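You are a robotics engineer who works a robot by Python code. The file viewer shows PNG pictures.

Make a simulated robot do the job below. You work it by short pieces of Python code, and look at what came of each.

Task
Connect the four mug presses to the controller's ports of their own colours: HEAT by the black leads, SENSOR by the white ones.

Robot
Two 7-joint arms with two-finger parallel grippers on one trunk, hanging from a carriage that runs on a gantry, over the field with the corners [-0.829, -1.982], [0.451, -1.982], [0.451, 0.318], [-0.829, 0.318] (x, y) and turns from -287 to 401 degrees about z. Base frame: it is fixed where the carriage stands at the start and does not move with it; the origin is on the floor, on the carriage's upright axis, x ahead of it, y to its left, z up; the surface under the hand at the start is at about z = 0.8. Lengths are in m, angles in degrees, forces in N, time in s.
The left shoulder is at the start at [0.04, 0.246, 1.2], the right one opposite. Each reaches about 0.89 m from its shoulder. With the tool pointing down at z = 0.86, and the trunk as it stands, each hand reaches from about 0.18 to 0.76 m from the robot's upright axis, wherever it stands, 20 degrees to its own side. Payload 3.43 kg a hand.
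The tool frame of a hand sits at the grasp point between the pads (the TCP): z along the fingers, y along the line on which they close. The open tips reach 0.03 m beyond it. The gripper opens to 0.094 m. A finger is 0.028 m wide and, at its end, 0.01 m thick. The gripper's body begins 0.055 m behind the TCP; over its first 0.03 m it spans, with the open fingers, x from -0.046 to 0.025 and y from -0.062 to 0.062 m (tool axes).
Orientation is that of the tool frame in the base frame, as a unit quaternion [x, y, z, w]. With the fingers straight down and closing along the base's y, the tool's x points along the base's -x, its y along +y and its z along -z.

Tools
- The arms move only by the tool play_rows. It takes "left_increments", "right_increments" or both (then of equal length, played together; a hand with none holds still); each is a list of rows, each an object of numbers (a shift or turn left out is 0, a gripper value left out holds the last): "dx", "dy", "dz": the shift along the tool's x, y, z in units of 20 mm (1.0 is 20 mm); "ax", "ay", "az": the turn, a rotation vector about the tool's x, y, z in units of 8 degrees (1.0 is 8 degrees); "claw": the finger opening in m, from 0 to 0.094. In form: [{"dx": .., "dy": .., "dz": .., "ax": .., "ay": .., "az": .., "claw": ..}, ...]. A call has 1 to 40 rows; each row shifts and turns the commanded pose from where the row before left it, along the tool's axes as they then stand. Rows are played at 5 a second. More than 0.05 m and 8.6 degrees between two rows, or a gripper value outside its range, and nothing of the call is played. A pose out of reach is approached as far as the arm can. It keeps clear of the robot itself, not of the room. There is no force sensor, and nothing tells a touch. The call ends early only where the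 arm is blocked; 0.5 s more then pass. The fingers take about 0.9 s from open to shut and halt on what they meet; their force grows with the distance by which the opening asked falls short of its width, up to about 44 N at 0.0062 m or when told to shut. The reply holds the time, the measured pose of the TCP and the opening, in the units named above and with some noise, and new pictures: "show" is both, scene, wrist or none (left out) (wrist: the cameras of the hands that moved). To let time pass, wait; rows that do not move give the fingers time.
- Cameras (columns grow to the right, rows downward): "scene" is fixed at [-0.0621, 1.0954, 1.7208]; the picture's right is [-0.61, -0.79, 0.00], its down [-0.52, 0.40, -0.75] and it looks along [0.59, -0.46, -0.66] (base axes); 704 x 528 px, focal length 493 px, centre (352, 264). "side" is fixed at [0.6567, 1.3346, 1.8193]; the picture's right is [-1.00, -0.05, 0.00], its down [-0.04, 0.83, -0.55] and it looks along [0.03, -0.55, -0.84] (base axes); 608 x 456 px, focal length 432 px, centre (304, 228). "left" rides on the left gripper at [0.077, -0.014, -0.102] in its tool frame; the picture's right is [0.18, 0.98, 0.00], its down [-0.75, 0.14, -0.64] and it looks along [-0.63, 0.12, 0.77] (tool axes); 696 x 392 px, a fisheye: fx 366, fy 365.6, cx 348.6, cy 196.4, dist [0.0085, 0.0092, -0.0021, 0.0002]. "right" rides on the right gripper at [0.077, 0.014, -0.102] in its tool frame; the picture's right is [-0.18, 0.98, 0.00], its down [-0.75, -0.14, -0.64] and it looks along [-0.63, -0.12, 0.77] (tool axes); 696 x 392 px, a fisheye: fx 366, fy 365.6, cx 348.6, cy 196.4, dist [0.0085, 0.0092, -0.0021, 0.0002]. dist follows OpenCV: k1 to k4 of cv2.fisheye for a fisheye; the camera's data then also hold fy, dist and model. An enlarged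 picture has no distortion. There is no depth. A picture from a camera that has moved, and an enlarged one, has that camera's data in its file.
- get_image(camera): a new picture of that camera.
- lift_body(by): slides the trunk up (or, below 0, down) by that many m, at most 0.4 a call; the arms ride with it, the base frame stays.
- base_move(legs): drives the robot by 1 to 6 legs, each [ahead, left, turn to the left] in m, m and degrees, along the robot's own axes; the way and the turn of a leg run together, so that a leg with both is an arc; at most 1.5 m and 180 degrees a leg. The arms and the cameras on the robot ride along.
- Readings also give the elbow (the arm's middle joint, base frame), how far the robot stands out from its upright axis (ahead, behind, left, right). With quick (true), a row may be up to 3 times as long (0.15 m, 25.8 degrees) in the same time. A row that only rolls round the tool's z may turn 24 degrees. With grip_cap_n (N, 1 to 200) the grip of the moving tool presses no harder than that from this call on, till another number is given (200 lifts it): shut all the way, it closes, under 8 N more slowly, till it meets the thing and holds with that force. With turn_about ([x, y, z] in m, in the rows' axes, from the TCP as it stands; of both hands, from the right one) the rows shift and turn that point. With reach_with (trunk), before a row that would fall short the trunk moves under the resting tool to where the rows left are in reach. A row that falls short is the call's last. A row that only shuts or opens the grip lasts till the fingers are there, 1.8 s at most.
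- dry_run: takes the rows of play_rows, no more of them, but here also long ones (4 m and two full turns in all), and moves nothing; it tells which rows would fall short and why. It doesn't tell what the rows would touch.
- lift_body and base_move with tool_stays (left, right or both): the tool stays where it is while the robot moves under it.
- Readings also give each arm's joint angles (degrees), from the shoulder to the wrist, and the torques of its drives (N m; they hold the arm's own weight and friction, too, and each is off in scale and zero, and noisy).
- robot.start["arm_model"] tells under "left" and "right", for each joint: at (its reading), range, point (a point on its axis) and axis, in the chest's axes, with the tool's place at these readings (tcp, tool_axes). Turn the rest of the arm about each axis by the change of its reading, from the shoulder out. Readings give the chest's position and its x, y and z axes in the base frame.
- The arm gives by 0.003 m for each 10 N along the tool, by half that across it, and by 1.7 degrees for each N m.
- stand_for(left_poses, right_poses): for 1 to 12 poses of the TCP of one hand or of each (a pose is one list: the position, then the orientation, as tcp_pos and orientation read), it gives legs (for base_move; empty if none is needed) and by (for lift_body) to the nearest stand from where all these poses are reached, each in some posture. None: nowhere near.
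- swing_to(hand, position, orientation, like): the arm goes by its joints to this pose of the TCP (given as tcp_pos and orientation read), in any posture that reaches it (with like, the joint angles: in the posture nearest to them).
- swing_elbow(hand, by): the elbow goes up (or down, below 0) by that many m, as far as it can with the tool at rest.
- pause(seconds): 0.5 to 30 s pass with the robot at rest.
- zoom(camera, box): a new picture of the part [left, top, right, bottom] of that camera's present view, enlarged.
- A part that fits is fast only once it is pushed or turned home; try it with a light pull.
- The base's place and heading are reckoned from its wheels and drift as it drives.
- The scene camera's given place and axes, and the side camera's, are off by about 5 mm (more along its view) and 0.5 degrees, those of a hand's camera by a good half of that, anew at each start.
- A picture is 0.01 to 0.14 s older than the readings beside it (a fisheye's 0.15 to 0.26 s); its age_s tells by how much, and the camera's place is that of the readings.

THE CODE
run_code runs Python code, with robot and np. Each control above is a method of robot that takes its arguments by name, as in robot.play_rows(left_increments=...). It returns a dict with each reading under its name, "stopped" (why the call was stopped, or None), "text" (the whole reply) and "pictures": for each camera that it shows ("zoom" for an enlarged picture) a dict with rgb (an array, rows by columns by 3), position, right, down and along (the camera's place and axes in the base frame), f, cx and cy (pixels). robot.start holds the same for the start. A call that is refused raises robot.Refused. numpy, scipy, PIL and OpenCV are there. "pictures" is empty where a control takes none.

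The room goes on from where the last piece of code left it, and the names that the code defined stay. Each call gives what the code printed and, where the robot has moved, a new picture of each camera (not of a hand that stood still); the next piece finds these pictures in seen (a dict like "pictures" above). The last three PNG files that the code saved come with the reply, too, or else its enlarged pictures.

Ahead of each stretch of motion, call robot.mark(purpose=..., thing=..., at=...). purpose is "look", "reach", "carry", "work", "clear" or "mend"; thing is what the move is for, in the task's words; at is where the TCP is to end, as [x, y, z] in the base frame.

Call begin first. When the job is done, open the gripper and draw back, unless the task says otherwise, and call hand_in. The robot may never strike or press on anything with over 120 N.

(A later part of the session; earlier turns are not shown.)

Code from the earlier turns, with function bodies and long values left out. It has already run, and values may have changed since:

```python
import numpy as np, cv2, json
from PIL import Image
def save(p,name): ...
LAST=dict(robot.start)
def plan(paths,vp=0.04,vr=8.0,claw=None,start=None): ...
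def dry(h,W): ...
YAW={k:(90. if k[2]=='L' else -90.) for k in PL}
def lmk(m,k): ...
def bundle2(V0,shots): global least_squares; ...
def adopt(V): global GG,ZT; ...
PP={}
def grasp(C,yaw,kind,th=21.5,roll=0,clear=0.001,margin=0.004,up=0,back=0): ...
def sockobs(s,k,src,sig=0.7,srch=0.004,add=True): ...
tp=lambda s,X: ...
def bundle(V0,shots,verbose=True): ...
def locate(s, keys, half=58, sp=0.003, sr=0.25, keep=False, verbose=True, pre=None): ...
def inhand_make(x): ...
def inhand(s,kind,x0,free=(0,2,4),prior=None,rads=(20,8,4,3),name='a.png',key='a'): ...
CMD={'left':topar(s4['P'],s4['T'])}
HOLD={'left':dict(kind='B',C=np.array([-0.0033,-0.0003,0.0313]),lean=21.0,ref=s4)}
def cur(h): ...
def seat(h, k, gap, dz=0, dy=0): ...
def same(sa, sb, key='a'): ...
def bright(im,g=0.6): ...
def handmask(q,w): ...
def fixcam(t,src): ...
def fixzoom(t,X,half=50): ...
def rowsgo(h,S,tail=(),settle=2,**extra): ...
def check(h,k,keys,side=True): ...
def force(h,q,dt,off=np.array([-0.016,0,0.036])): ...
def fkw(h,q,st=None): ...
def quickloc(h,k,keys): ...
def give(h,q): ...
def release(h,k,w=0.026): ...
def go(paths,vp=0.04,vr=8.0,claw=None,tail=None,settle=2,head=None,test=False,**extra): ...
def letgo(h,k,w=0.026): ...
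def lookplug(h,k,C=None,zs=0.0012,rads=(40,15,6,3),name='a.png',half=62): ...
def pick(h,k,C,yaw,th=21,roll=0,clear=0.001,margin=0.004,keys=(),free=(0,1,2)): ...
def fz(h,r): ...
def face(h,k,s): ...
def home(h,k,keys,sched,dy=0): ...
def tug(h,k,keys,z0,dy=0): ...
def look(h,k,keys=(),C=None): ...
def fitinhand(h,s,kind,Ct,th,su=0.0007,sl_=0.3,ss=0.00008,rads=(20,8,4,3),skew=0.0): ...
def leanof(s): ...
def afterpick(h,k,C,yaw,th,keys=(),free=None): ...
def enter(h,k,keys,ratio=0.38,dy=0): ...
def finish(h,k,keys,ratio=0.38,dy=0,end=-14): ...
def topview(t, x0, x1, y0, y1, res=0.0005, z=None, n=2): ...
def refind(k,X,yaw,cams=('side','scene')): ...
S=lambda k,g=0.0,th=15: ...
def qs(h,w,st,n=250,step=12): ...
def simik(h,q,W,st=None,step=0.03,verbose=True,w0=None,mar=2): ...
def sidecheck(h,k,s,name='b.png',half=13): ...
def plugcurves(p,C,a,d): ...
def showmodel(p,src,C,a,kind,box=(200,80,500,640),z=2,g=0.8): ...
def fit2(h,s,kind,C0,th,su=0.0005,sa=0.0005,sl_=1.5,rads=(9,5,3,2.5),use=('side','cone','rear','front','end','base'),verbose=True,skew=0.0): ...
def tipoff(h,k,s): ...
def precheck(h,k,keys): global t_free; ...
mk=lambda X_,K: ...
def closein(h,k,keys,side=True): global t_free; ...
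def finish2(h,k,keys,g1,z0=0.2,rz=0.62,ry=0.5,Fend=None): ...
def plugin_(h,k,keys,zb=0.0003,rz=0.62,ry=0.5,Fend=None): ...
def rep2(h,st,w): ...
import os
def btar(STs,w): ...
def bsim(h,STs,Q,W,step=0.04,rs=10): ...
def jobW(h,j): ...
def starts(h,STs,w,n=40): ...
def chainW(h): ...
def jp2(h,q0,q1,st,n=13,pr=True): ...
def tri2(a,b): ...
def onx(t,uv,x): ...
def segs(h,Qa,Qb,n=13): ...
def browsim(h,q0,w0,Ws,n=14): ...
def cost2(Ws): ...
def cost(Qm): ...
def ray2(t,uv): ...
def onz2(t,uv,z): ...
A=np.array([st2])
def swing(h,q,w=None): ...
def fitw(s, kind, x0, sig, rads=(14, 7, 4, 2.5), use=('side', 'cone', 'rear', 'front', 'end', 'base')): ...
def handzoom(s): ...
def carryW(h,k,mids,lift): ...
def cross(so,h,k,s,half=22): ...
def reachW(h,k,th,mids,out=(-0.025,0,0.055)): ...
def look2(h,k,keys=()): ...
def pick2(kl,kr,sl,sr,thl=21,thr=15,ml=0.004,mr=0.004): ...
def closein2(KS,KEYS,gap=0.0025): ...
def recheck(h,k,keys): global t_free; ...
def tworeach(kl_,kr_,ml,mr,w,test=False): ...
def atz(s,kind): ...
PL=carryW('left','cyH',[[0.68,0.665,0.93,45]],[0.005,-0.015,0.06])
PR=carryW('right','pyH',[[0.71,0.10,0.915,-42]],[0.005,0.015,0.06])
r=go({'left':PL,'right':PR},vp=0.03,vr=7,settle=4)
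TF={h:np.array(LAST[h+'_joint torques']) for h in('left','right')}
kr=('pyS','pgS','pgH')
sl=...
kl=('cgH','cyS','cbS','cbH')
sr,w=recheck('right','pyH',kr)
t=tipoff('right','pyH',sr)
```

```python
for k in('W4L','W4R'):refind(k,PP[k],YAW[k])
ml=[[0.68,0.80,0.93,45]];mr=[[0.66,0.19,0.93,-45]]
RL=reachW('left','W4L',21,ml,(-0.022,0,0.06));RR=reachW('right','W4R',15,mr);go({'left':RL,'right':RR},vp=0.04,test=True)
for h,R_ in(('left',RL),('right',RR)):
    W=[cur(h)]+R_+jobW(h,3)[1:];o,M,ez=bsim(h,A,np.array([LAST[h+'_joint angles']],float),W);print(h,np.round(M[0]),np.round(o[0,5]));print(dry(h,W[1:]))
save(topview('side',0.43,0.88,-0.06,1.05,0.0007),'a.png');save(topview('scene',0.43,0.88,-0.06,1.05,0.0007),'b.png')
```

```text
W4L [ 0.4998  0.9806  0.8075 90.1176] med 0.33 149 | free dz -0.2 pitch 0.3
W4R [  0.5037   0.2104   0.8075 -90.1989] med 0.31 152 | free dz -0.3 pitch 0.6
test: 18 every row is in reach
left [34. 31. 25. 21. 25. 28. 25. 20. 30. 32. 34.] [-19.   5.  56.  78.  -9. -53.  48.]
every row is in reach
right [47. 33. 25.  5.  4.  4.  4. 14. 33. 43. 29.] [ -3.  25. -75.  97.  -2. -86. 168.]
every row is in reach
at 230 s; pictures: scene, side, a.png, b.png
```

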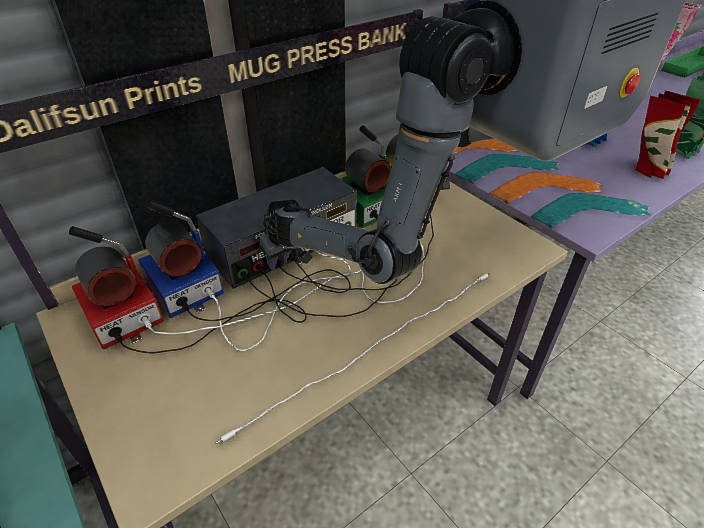

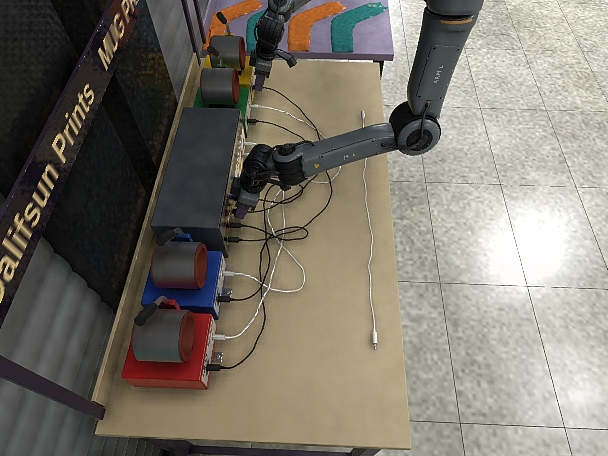

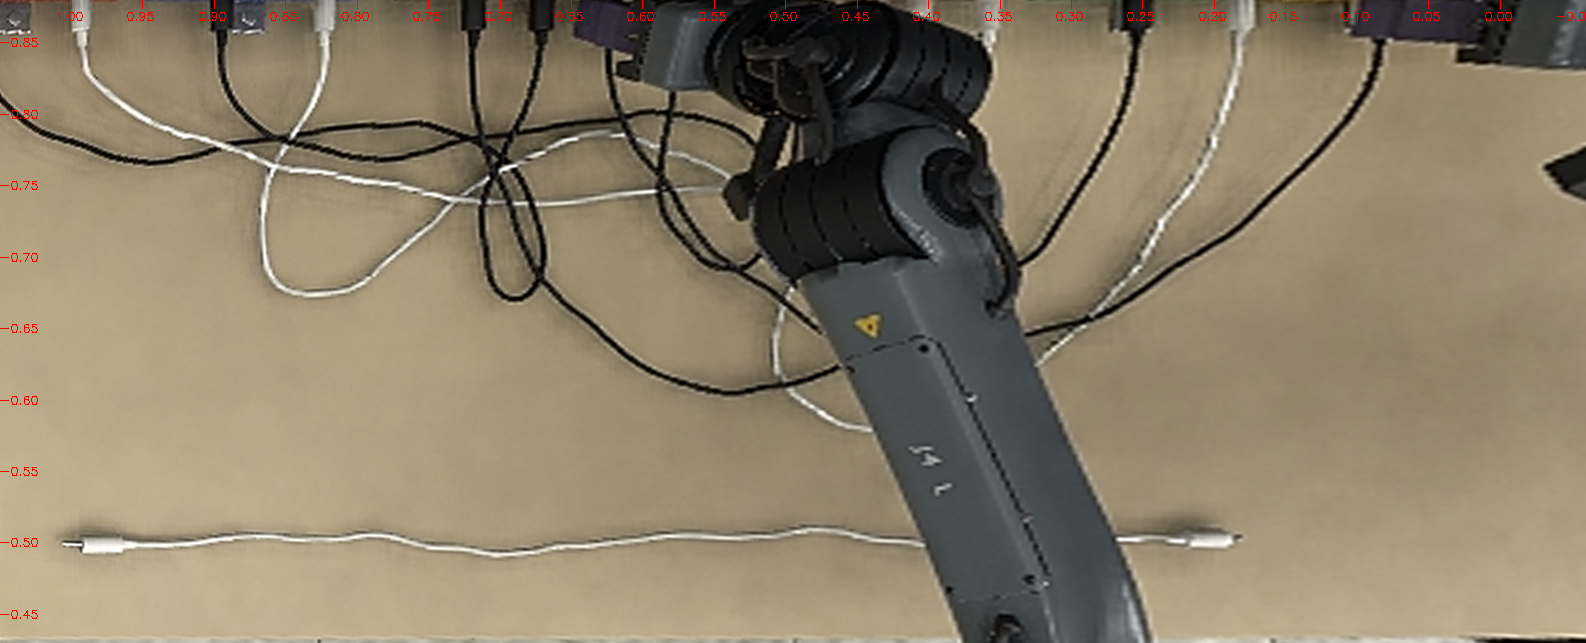

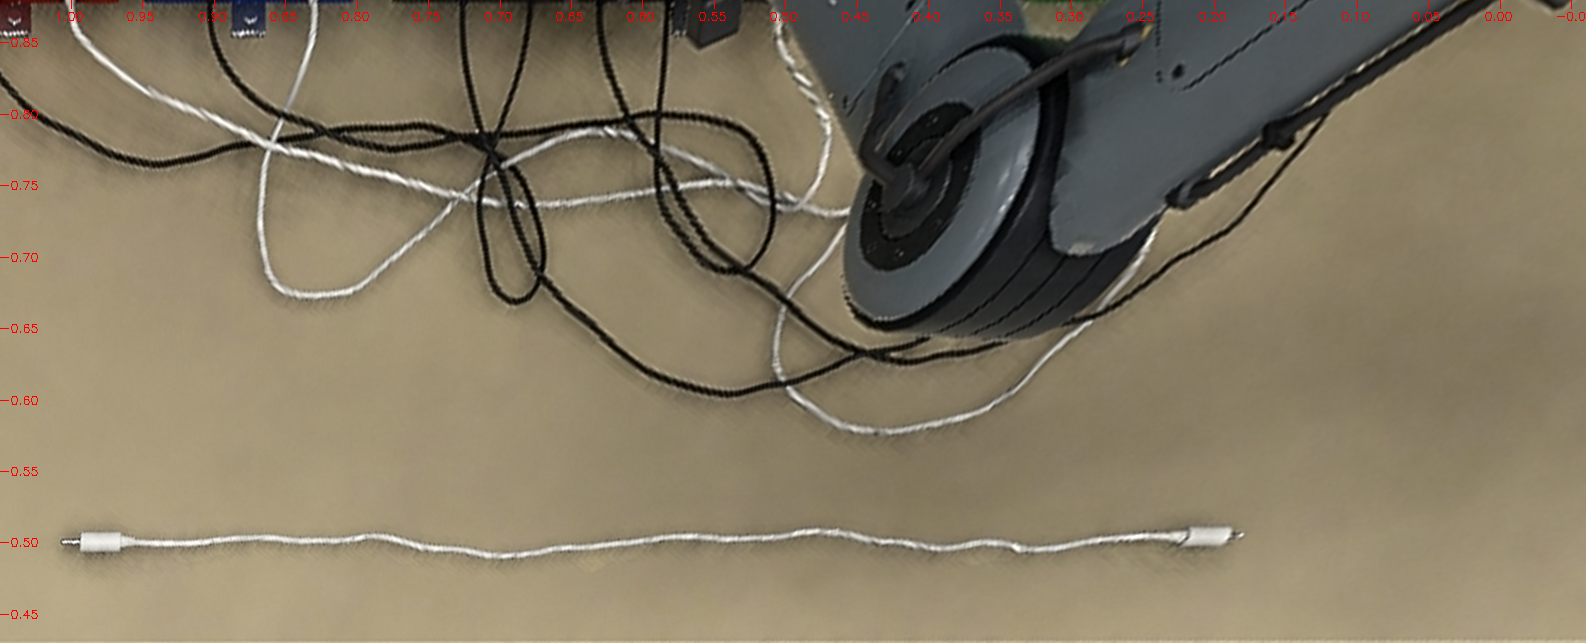

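```python
bestm=(-99,None)
for m_ in([0.66,0.19,0.93,-45],[0.68,0.24,0.93,-45],[0.66,0.19,0.93,-30],[0.66,0.19,0.93,-60],[0.69,0.24,0.93,-30],[0.69,0.24,0.93,-60],[0.64,0.15,0.93,-45]):
    Ss=plan({'right':reachW('right','W4R',15,[m_])})[1]['right'];o,M,ez=bsim('right',A,np.array([LAST['right_joint angles']],float),list(Ss)+jobW('right',3)[1:]);print(m_,round(M.min(),1))
    if M.min()>bestm[0]:bestm=(M.min(),m_)
mr=[bestm[1]];letgo('right','pyH',0.024)
r=tworeach('W4L','W4R',ml,mr,None)
if r:
    sl=look2('left','W4L');sr=look2('right','W4R');save(np.hstack([sl['im'],sr['im']]),'a.png')
```

```text
[0.66, 0.19, 0.93, -45] 5.1
[0.68, 0.24, 0.93, -45] 6.4
[0.66, 0.19, 0.93, -30] 7.9
[0.66, 0.19, 0.93, -60] 3.3
[0.69, 0.24, 0.93, -30] 8.0
[0.69, 0.24, 0.93, -60] 5.0
[0.64, 0.15, 0.93, -45] 4.8
released None 0.024
stopped: None | t 235.3 | base [0.3873, 0.3099, -0.1] chest z 1.481
left [0.5001, 0.9662, 0.8643] [0.696, -0.695, -0.129, -0.129] w 0.0244 q [-19.9, 3.0, 58.1, 84.5, -11.4, -58.2, 47.3] elbow [0.3267, 0.5991, 1.156]
right [0.5031, 0.2227, 0.8639] [0.7, 0.701, -0.095, 0.094] w 0.024 q [-2.8, 26.6, -76.2, 102.6, 4.2, -91.1, 162.8] elbow [0.42, -0.0568, 1.1648]
left rows 20 cmd [ 0.4998  0.965   0.8632 90.1176 21.      0.    ] reading-cmd [ 0.3  1.2  1.1 -0.   0.  -0. ] tq [-2.94, 8.29, 3.23, 8.4, 0.31, 0.25, 0.14]
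right rows 20 cmd [  0.5037   0.2236   0.8627 -90.1989  15.       0.    ] reading-cmd [-0.6 -0.9  1.2  0.3  0.4 -0.1] tq [1.84, 0.15, -0.43, 9.75, 0.23, 0.1, 0.08]
shot 109 tool from cam [0.4997 0.9659 0.8641] reading-cam mm [0.4  0.27 0.22] rot deg [-0.1  -0.07 -0.05]
W4L [ 0.5005  0.9817  0.8053 90.3967] vs map mm [ 0.7  1.1 -2.2] med 0.27 62 | free: dz -1.84 pitch -0.6
fitw [ 0.5004  0.9821  0.8048 90.381   0.5478] n [14, 8, 6, 14, 8, 6, 19, 8, 10] med 0.45 sd [0.05 0.34 0.33 0.09 0.27]
shot 110 tool from cam [0.5027 0.2224 0.8636] reading-cam mm [0.4  0.28 0.35] rot deg [ 0.23 -0.06  0.07]
W4R [  0.5043   0.2155   0.8074 -90.0774] vs map mm [ 0.7  5.1 -0.1] med 0.26 63 | free: dz 0.05 pitch -2.3
fitw [  0.5042   0.2145   0.8063 -89.873    0.2495] n [14, 8, 6, 14, 8, 6, 19, 12, 8] med 0.48 sd [0.04 0.3  0.35 0.09 0.3 ]
at 235 s; pictures: scene, right, left, side, a.png
```

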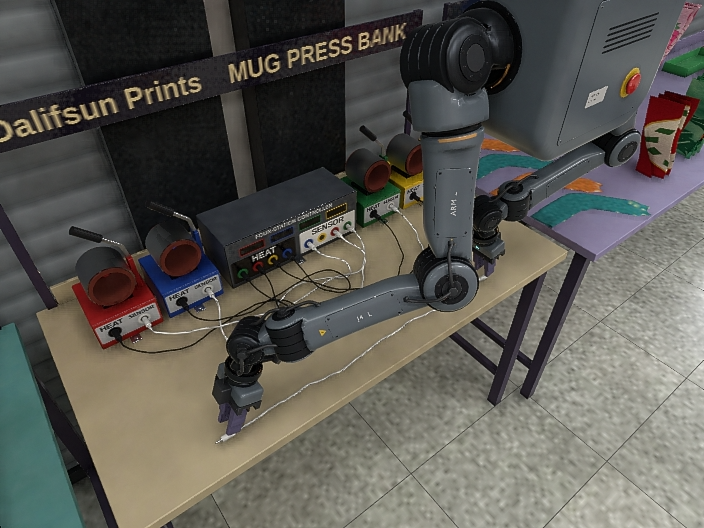

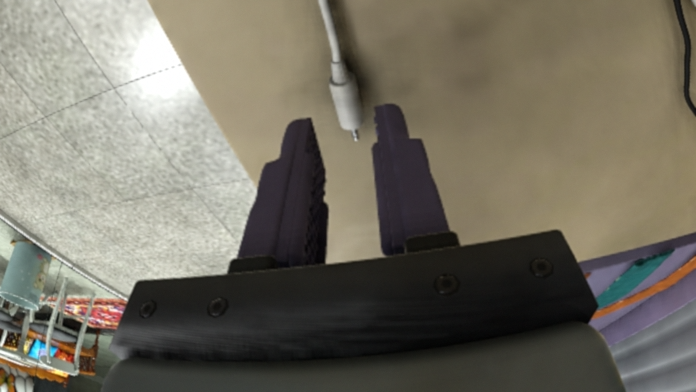

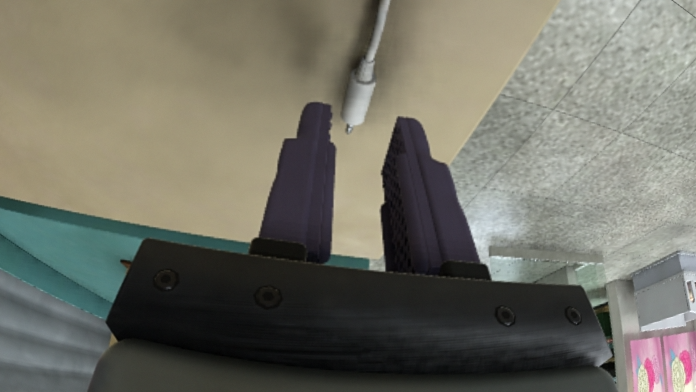

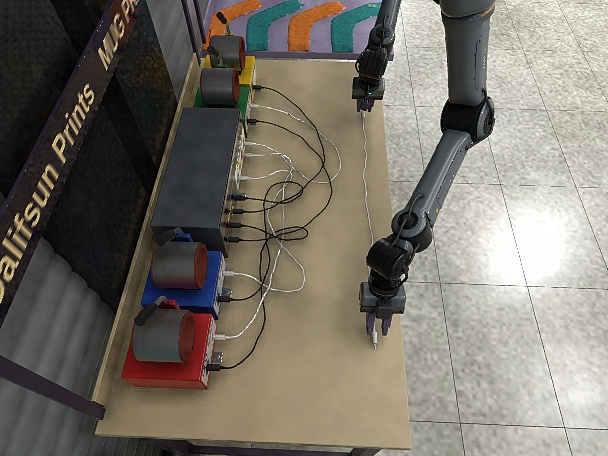

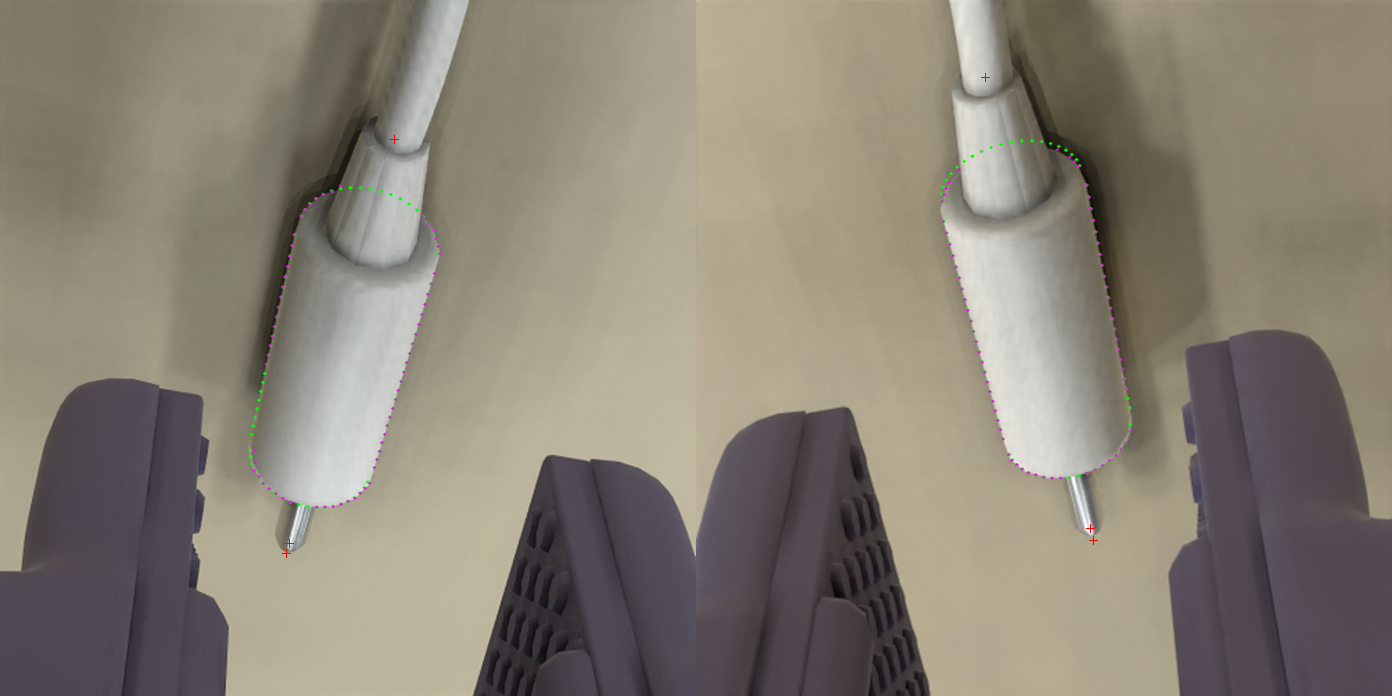

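```python
robot.mark(purpose='reach',thing='both plugs of the white lead for yellow SENSOR',at=[float(v) for v in CMD['left'][:3]-[0,0,0.028]])
pick2('W4L','W4R',sl,sr)
```

```text
[0.5005 0.9811 0.8058] 90.38885071311111 [0.5043 0.2147 0.8065] -89.97523576638831
stopped: None | t 238.1 | base [0.3873, 0.3099, -0.1] chest z 1.481
left [0.5007, 0.9698, 0.8329] [0.699, -0.692, -0.129, -0.128] w 0.0107 q [-18.6, 5.0, 56.1, 77.1, -8.5, -53.4, 46.7] elbow [0.3383, 0.615, 1.1576]
right [0.5044, 0.2267, 0.8343] [0.7, 0.701, -0.095, 0.094] w 0.0106 q [-2.6, 24.3, -76.5, 96.1, 4.7, -86.9, 162.5] elbow [0.4182, -0.0473, 1.1595]
left rows 8 cmd [ 0.5006  0.9675  0.8335 90.3889 21.      0.    ] reading-cmd [ 0.1  2.3 -0.6  0.2 -0.1 -0. ] tq [-2.44, 9.05, 3.28, 8.01, 0.36, 0.21, 0.17]
right rows 8 cmd [  0.5042   0.2259   0.8338 -89.9752  15.       0.    ] reading-cmd [ 0.2  0.8  0.5  0.   0.4 -0.1] tq [2.17, -0.7, -0.25, 9.67, 0.27, 0.06, 0.03]
shot 111 tool from cam [0.4987 0.9689 0.8343] reading-cam mm [ 2.01  0.89 -1.4 ] rot deg [-0.09 -0.03 -0.01]
expected in hand [-2.81 -0.   30.74] lean 20.98192854068815
fit along,side,up,lean,skew [-0.34 -0.29  1.65 20.83  0.01] sd [0.3  0.07 0.25 0.25 0.12] n [6, 4, 9] med 0.65 C [-3.08 -0.29 29.07]
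shot 112 tool from cam [0.503  0.2256 0.835 ] reading-cam mm [ 1.42  1.12 -0.65] rot deg [ 0.18 -0.07  0.01]
expected in hand [-3.72  0.   29.2 ] lean 15.453516043679993
fit along,side,up,lean,skew [ 1.94  0.18 -0.45 15.18  0.05] sd [0.29 0.06 0.28 0.25 0.11] n [14, 6, 6] med 0.87 C [-5.48  0.18 30.15]
along,side,up,lean,skew [ 0.11 -0.38  0.08 19.83 -0.29] sd [0.28 0.07 0.23 0.26 0.13] n [0, 8, 2, 11, 8, 6, 3, 13, 10] med 0.41 tip side -0.53 up 0.58
along,side,up,lean,skew [ 0.13  0.19 -0.17 14.33  0.15] sd [0.27 0.06 0.26 0.23 0.13] n [12, 7, 6, 0, 8, 2, 6, 10, 9] med 0.45 tip side 0.26 up 0.25
at 238 s; pictures: scene, right, left, side, a.png, b.png, c.png
```

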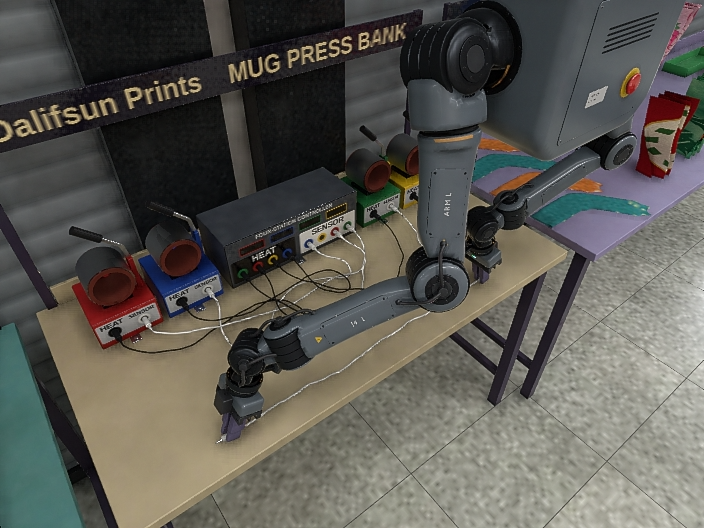

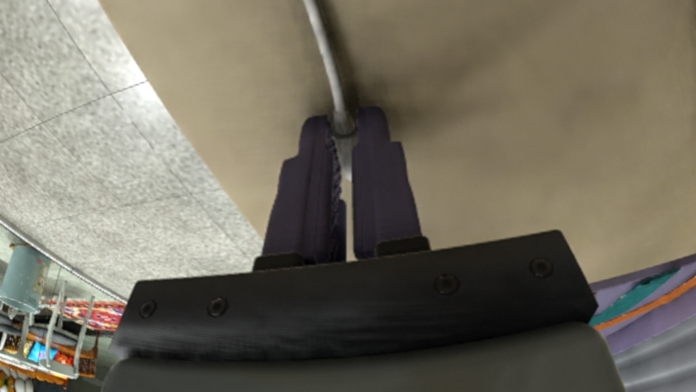

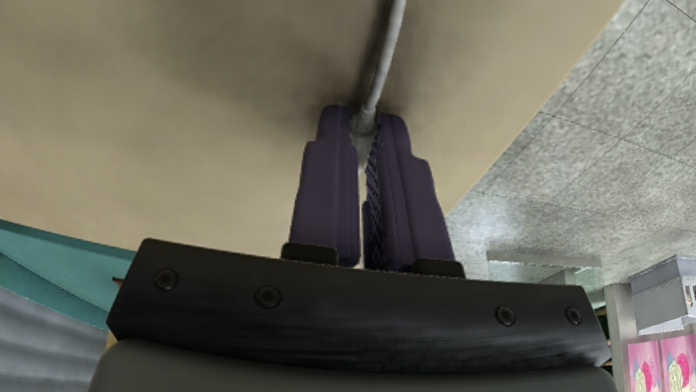

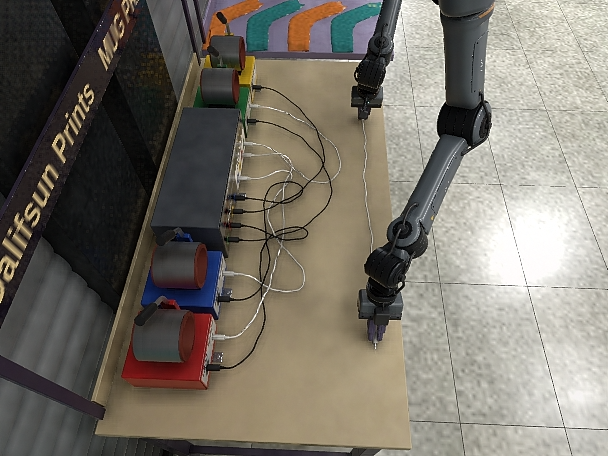

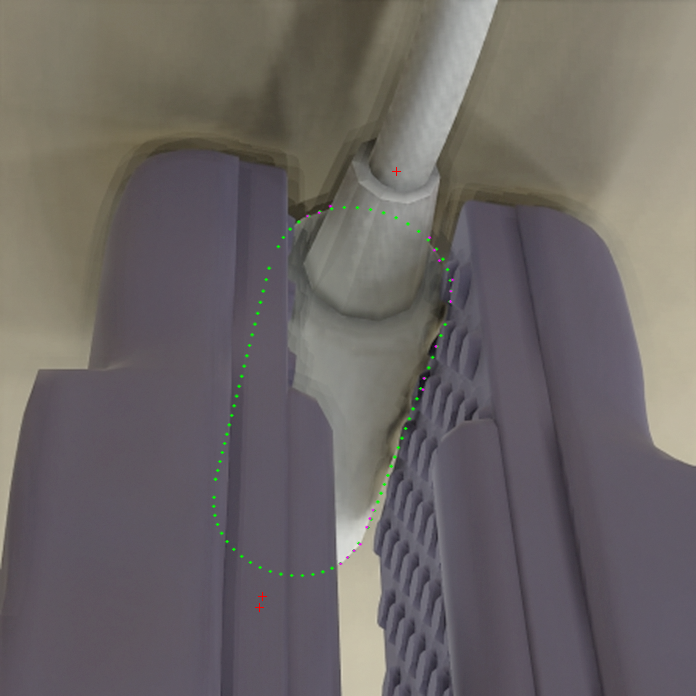

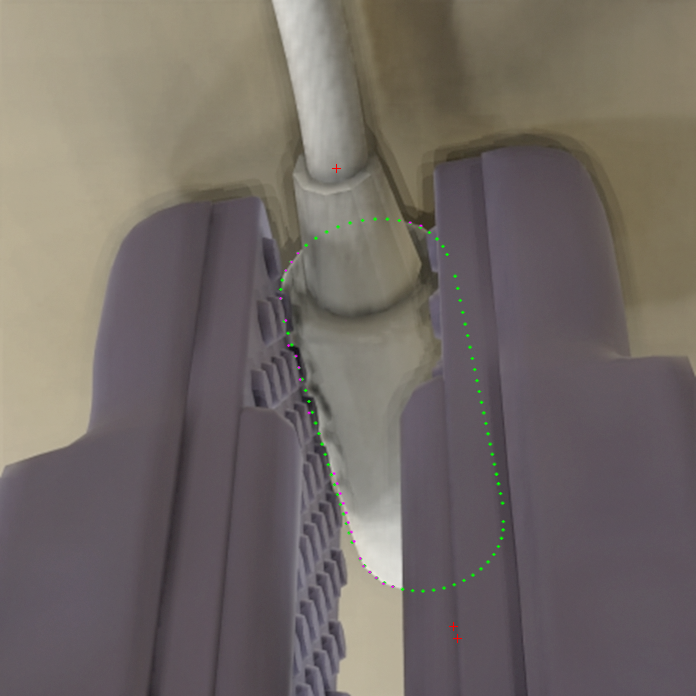

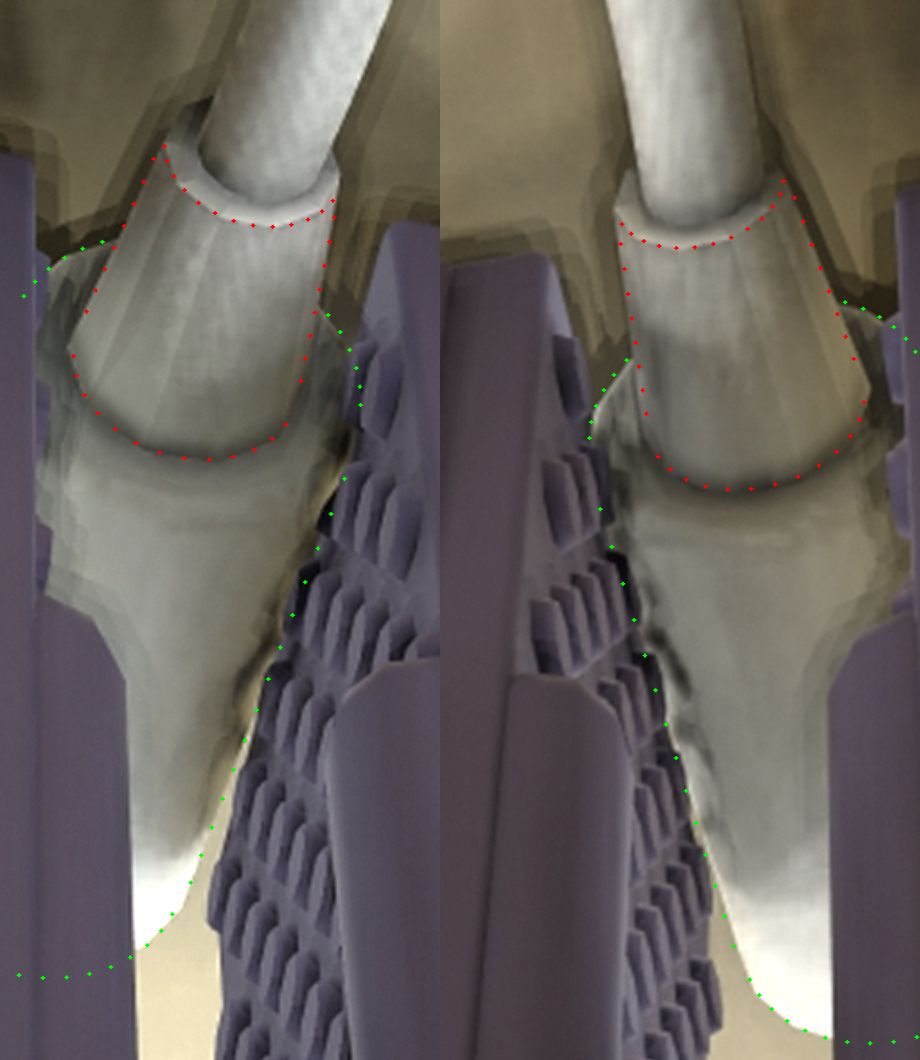

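```python
H=HOLD['left'];t_=np.radians(H['lean']);H['C']=H['C']+0.0007*np.array([-np.cos(t_),0,np.sin(t_)])-0.0009*np.array([-np.sin(t_),0,-np.cos(t_)]);H['C'][1]=-0.0004
PL=carryW('left','cyS',[[0.62,0.72,0.95,55],[0.73,0.51,0.94,10]],[0.005,-0.02,0.07]);PL[-3]=PL[-1]+[-0.036,0,0.022,0,0,0];PL[-2]=PL[-1]+[-0.018,0,0.0,0,0,0]
PR=carryW('right','pyS',[[0.66,0.11,0.93,-45]],[0.005,0.0,0.06])
robot.mark(purpose='carry',thing='white lead to the yellow SENSOR port and the yellow press',at=[float(v) for v in PL[-1][:3]])
Ss=go({'left':PL,'right':PR},vp=0.033,vr=7,settle=4,test=True);print(np.round(np.linalg.norm(Ss['left'][:,:3]-Ss['right'][:,:3],axis=1),3))
r=go({'left':PL,'right':PR},vp=0.033,vr=7,settle=4)
TF={h:np.array(LAST[h+'_joint torques']) for h in('left','right')}
kl=('cgS','crS','cbH','cyH','cbS');kr=('pyH','pgS','pgH')
if r:
    sl=precheck('left','cyS',kl);sr=precheck('right','pyS',kr)
    save(np.vstack([np.asarray(Image.open('b.png')),np.asarray(Image.open('d.png'))]),'b.png');os.remove('d.png')
```

```text
test: 27 every row is in reach
[0.742 0.739 0.73  0.716 0.703 0.689 0.675 0.66  0.644 0.628 0.611 0.593 0.574 0.554 0.534 0.513 0.492 0.471 0.452 0.437 0.432 0.428 0.428 0.428]
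stopped: None | t 243.6 | base [0.3873, 0.3099, -0.1] chest z 1.4811
left [0.8293, 0.4857, 0.8704] [0.0, 0.984, 0.001, 0.179] w 0.0107 q [-4.4, 8.5, -20.2, 86.5, 2.5, -60.2, 19.8] elbow [0.4298, 0.5991, 1.14]
right [0.8312, 0.0587, 0.87] [-0.003, 0.992, -0.002, 0.129] w 0.0107 q [7.4, 29.0, -29.3, 82.7, -37.8, -54.9, 67.2] elbow [0.491, -0.0887, 1.1829]
left rows 27 cmd [ 0.8296  0.485   0.868   0.0686 20.8285  0.    ] reading-cmd [-0.3  0.7  2.4 -0.  -0.2  0.1] tq [6.81, -0.84, 1.23, 9.15, 0.16, 0.32, 0.2]
right rows 27 cmd [ 0.8309  0.0574  0.8687  0.0686 15.1826  0.    ] reading-cmd [ 0.3  1.3  1.3  0.2 -0.4 -0.3] tq [11.1, 6.64, 3.64, 9.48, 0.56, 0.5, 0.09]
shot 113 tool from cam [0.8284 0.4872 0.8694] reading-cam mm [ 0.95 -1.52  1.01] rot deg [-0.04  0.02 -0.16]
cbS not found 44
located [ 0.8287  0.485   0.8695  0.1204 20.6394  0.0325] shift mm [ 0.32 -2.23  0.08] deg [-0.12 -0.   -0.06] sd [0.18 0.14 0.24] 
   n [('cgS', 108), ('crS', 109), ('cbH', 101), ('cyH', 104)] res [-0.  -0.1  0.3  0.   0.1 -0.1 -0.2 -0.1 -0.3  0.1 -0.1 -0.3]
loc-cmd [-0.95 -0.06  1.46  0.05 -0.19  0.03]
along,side,up,lean,skew [-0.12 -0.3   0.59 19.76 -0.27] sd [0.28 0.07 0.23 0.26 0.13] n [0, 8, 2, 11, 8, 5, 3, 13, 10] med 0.35 tip side -0.43 up 1.12
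along,side,up,lean,skew [ 0.43 -0.32  0.38 19.16 -0.36] sd [0.28 0.07 0.23 0.27 0.13] n [0, 7, 2, 12, 6, 5, 3, 11, 13] med 0.34 tip side -0.49 up 1.21
tip [-9.04 -0.02  1.32] give [0.6723 0.0282 0.494 ]
side px per mm: x [-5.36 -0.17] y [-0.67  4.09] z [-0.68 -3.59] socket at [256.7 226.3] tip at [304.3 223. ]
shot 114 tool from cam [0.8298 0.0576 0.8699] reading-cam mm [1.37 1.13 0.07] rot deg [0.04 0.13 0.14]
pgH out of view
located [ 0.8315  0.0581  0.8705  0.2039 14.952  -0.3137] shift mm [1.67 0.51 0.55] deg [-0.   -0.01  0.04] sd [0.72 0.26 0.59] 
   n [('pyH', 89), ('pgS', 115)] res [-0.1  0.1 -0.2  0.1 -0.  -0.5]
loc-cmd [ 0.63  0.65  1.78  0.14 -0.23 -0.31]
along,side,up,lean,skew [ 0.13  0.19 -0.17 14.33  0.15] sd [0.27 0.06 0.26 0.23 0.13] n [12, 7, 6, 0, 8, 2, 6, 10, 9] med 0.45 tip side 0.26 up 0.25
along,side,up,lean,skew [-0.31  0.1  -0.02 15.25 -0.29] sd [0.3  0.06 0.27 0.25 0.13] n [9, 7, 3, 0, 7, 0, 6, 13, 12] med 0.65 tip side -0.04 up -0.05
tip [-7.48  0.58  1.61] give [ 0.7073 -0.0313  0.4831]
side px per mm: x [-4.54 -0.12] y [-0.48  2.93] z [-0.44 -3.85] socket at [255.2 230.3] tip at [288.2 226.7]
at 244 s; pictures: scene, right, left, side, a.png, c.png, b.png
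```

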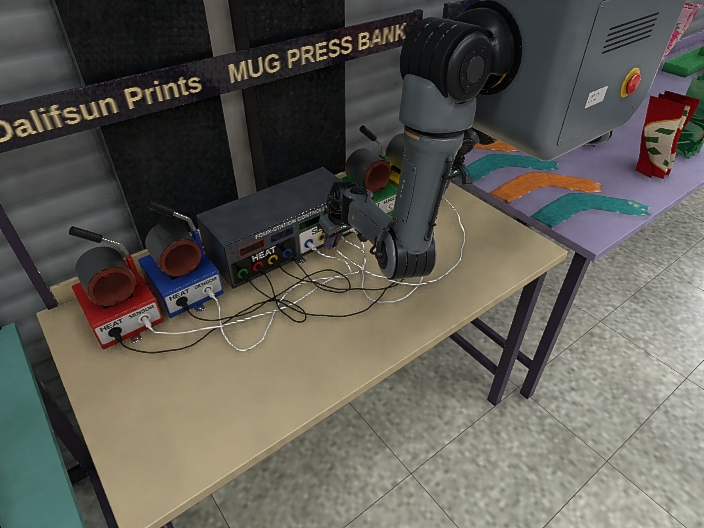

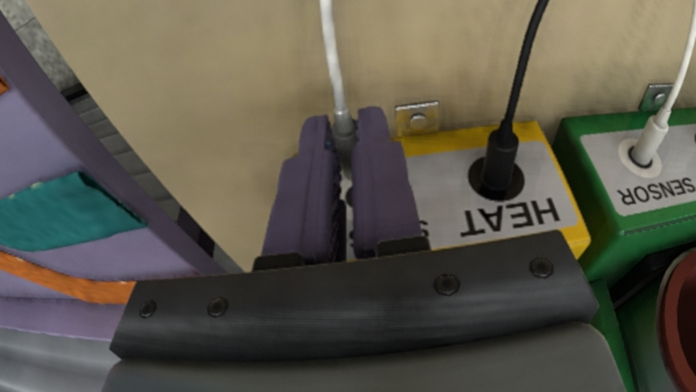

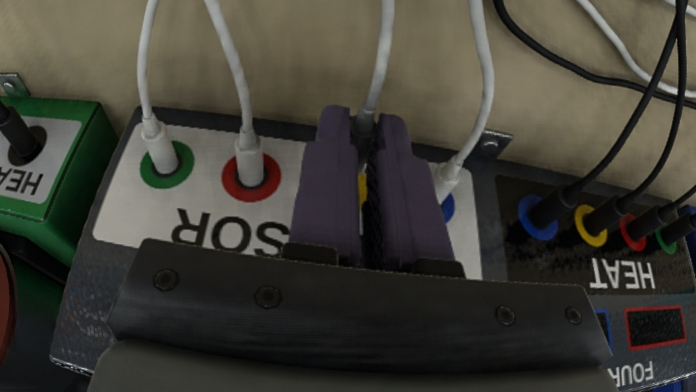

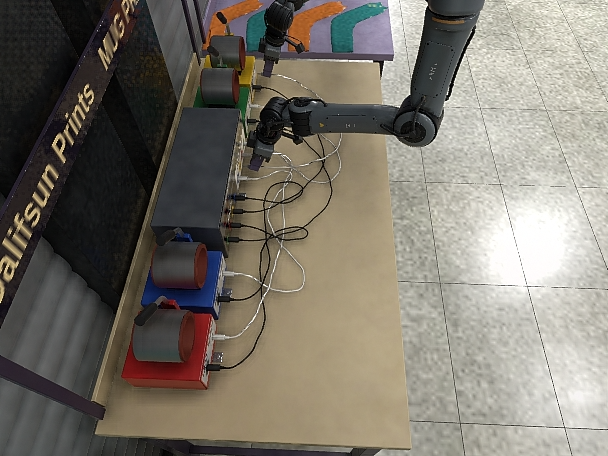

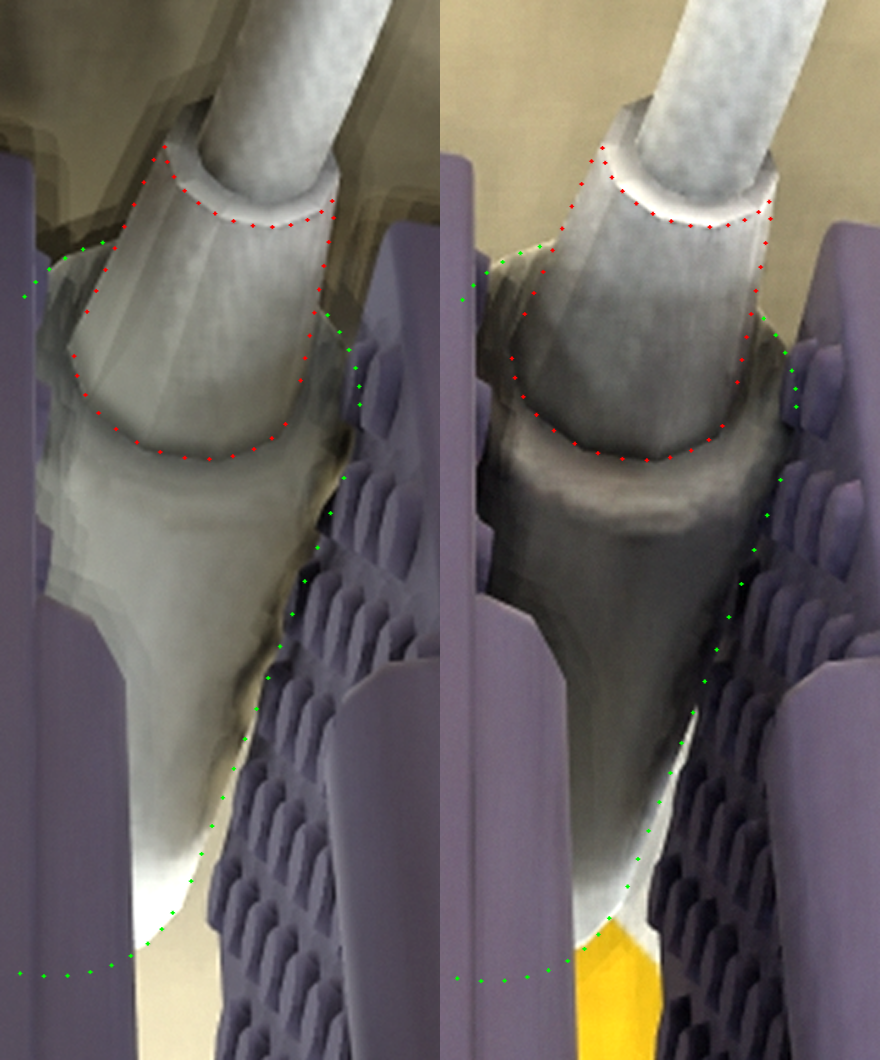

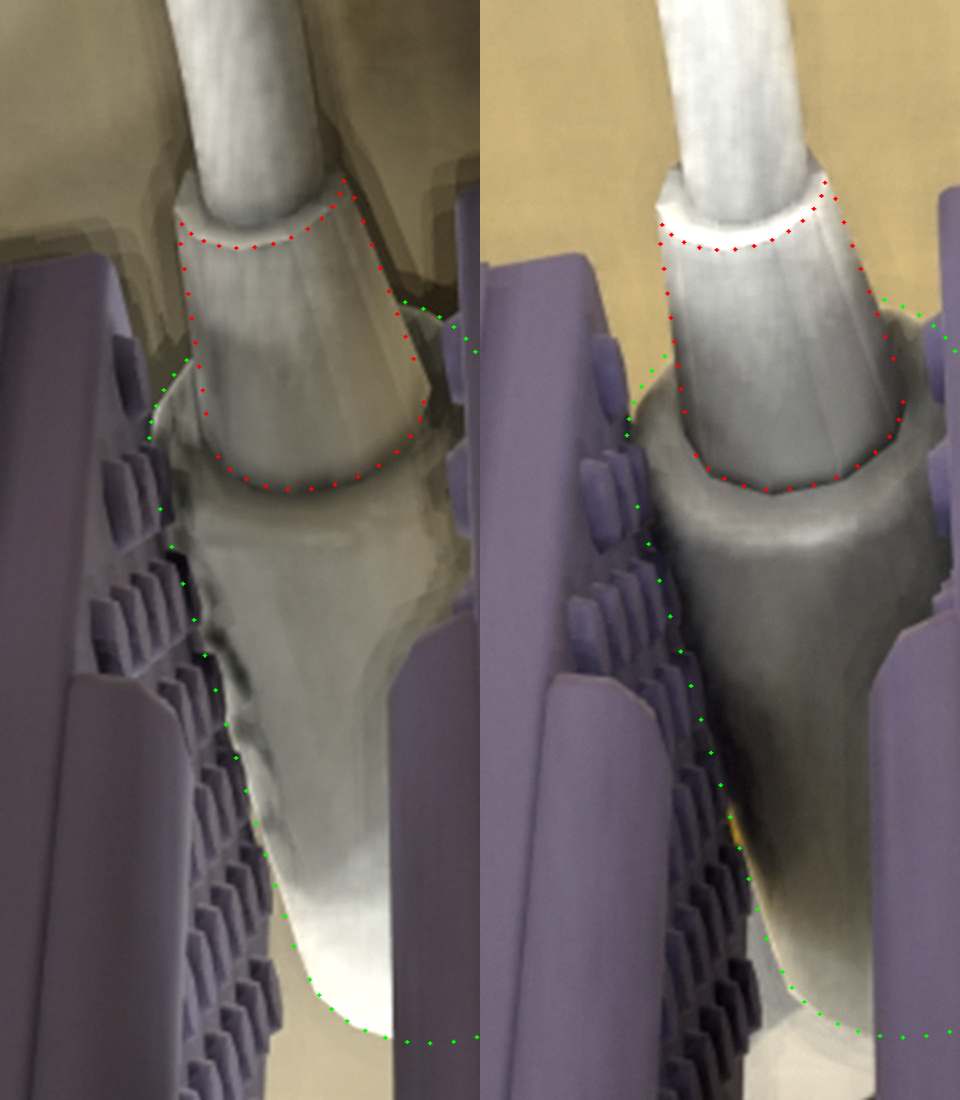

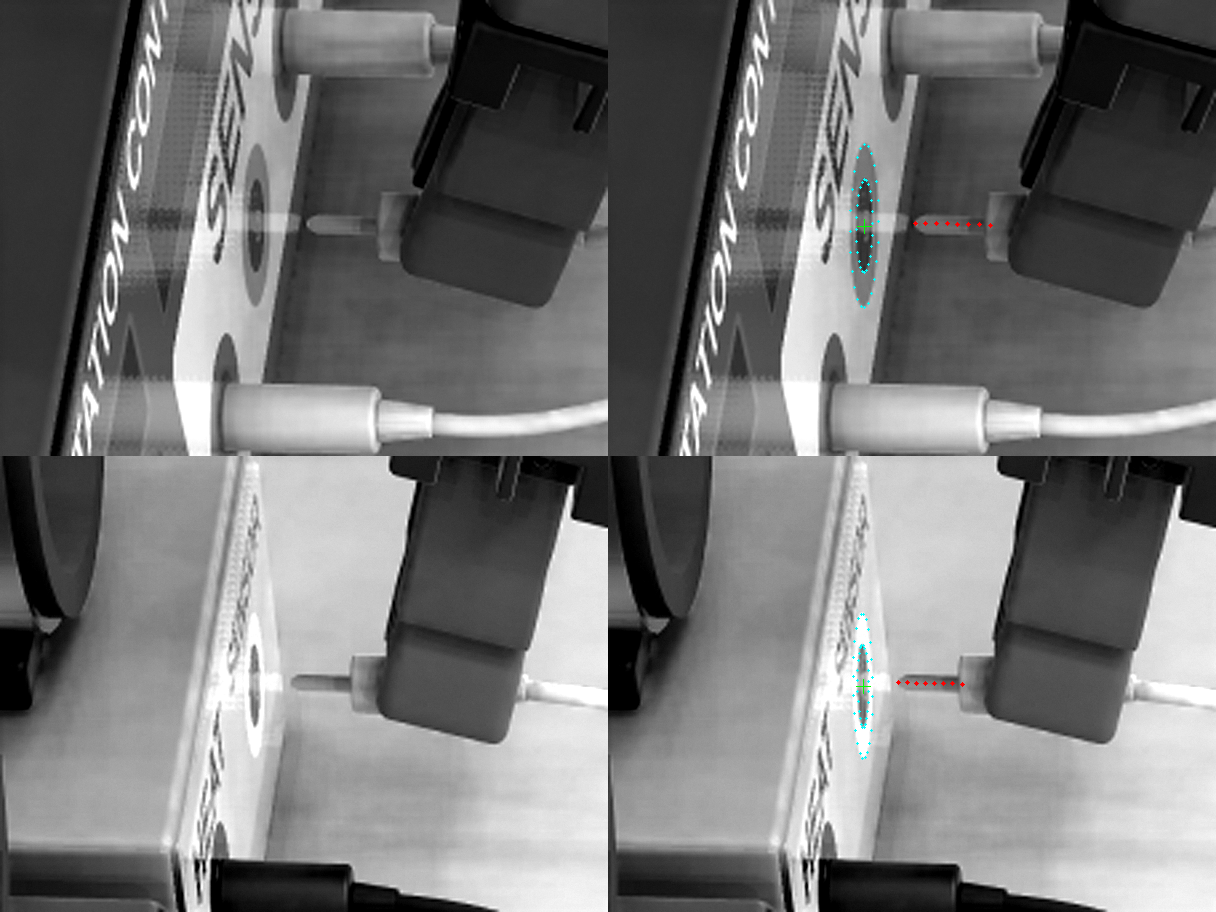

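```python
CMD['left'][2]-=0.0005;CMD['right'][2]-=0.0005;kl=('cgS','crS','cbH','cyH');kr=('pyH','pgS')
robot.mark(purpose='carry',thing='white lead to the yellow SENSOR port and the yellow press',at=[float(v) for v in seat('left','cyS',0.017)[:3]])
ss_=closein2({'left':'cyS','right':'pyS'},{'left':kl,'right':kr})
```

```text
None 244.7
shot 115 tool from cam [0.8345 0.4861 0.8672] reading-cam mm [-0.9   0.03 -0.12] rot deg [ 0.03  0.15 -0.18]
left loc-cmd [-0.38  0.16 -0.79  0.05 -0.06  0.06] tip [-2.91  0.22 -0.64]
side px per mm: x [-5.36 -0.17] y [-0.67  4.09] z [-0.68 -3.59] socket at [256.7 226.3] tip at [272.6 230. ]
shot 116 tool from cam [0.8353 0.0558 0.8688] reading-cam mm [1.87 0.59 0.12] rot deg [0.09 0.12 0.11]
right loc-cmd [-0.03 -0.65  0.15  0.18  0.12  0.07] tip [-2.48 -0.49  0.44]
side px per mm: x [-4.54 -0.12] y [-0.48  2.93] z [-0.44 -3.85] socket at [255.2 230.3] tip at [266.5 227.5]
at 245 s; pictures: scene, right, left, side, b.png
```

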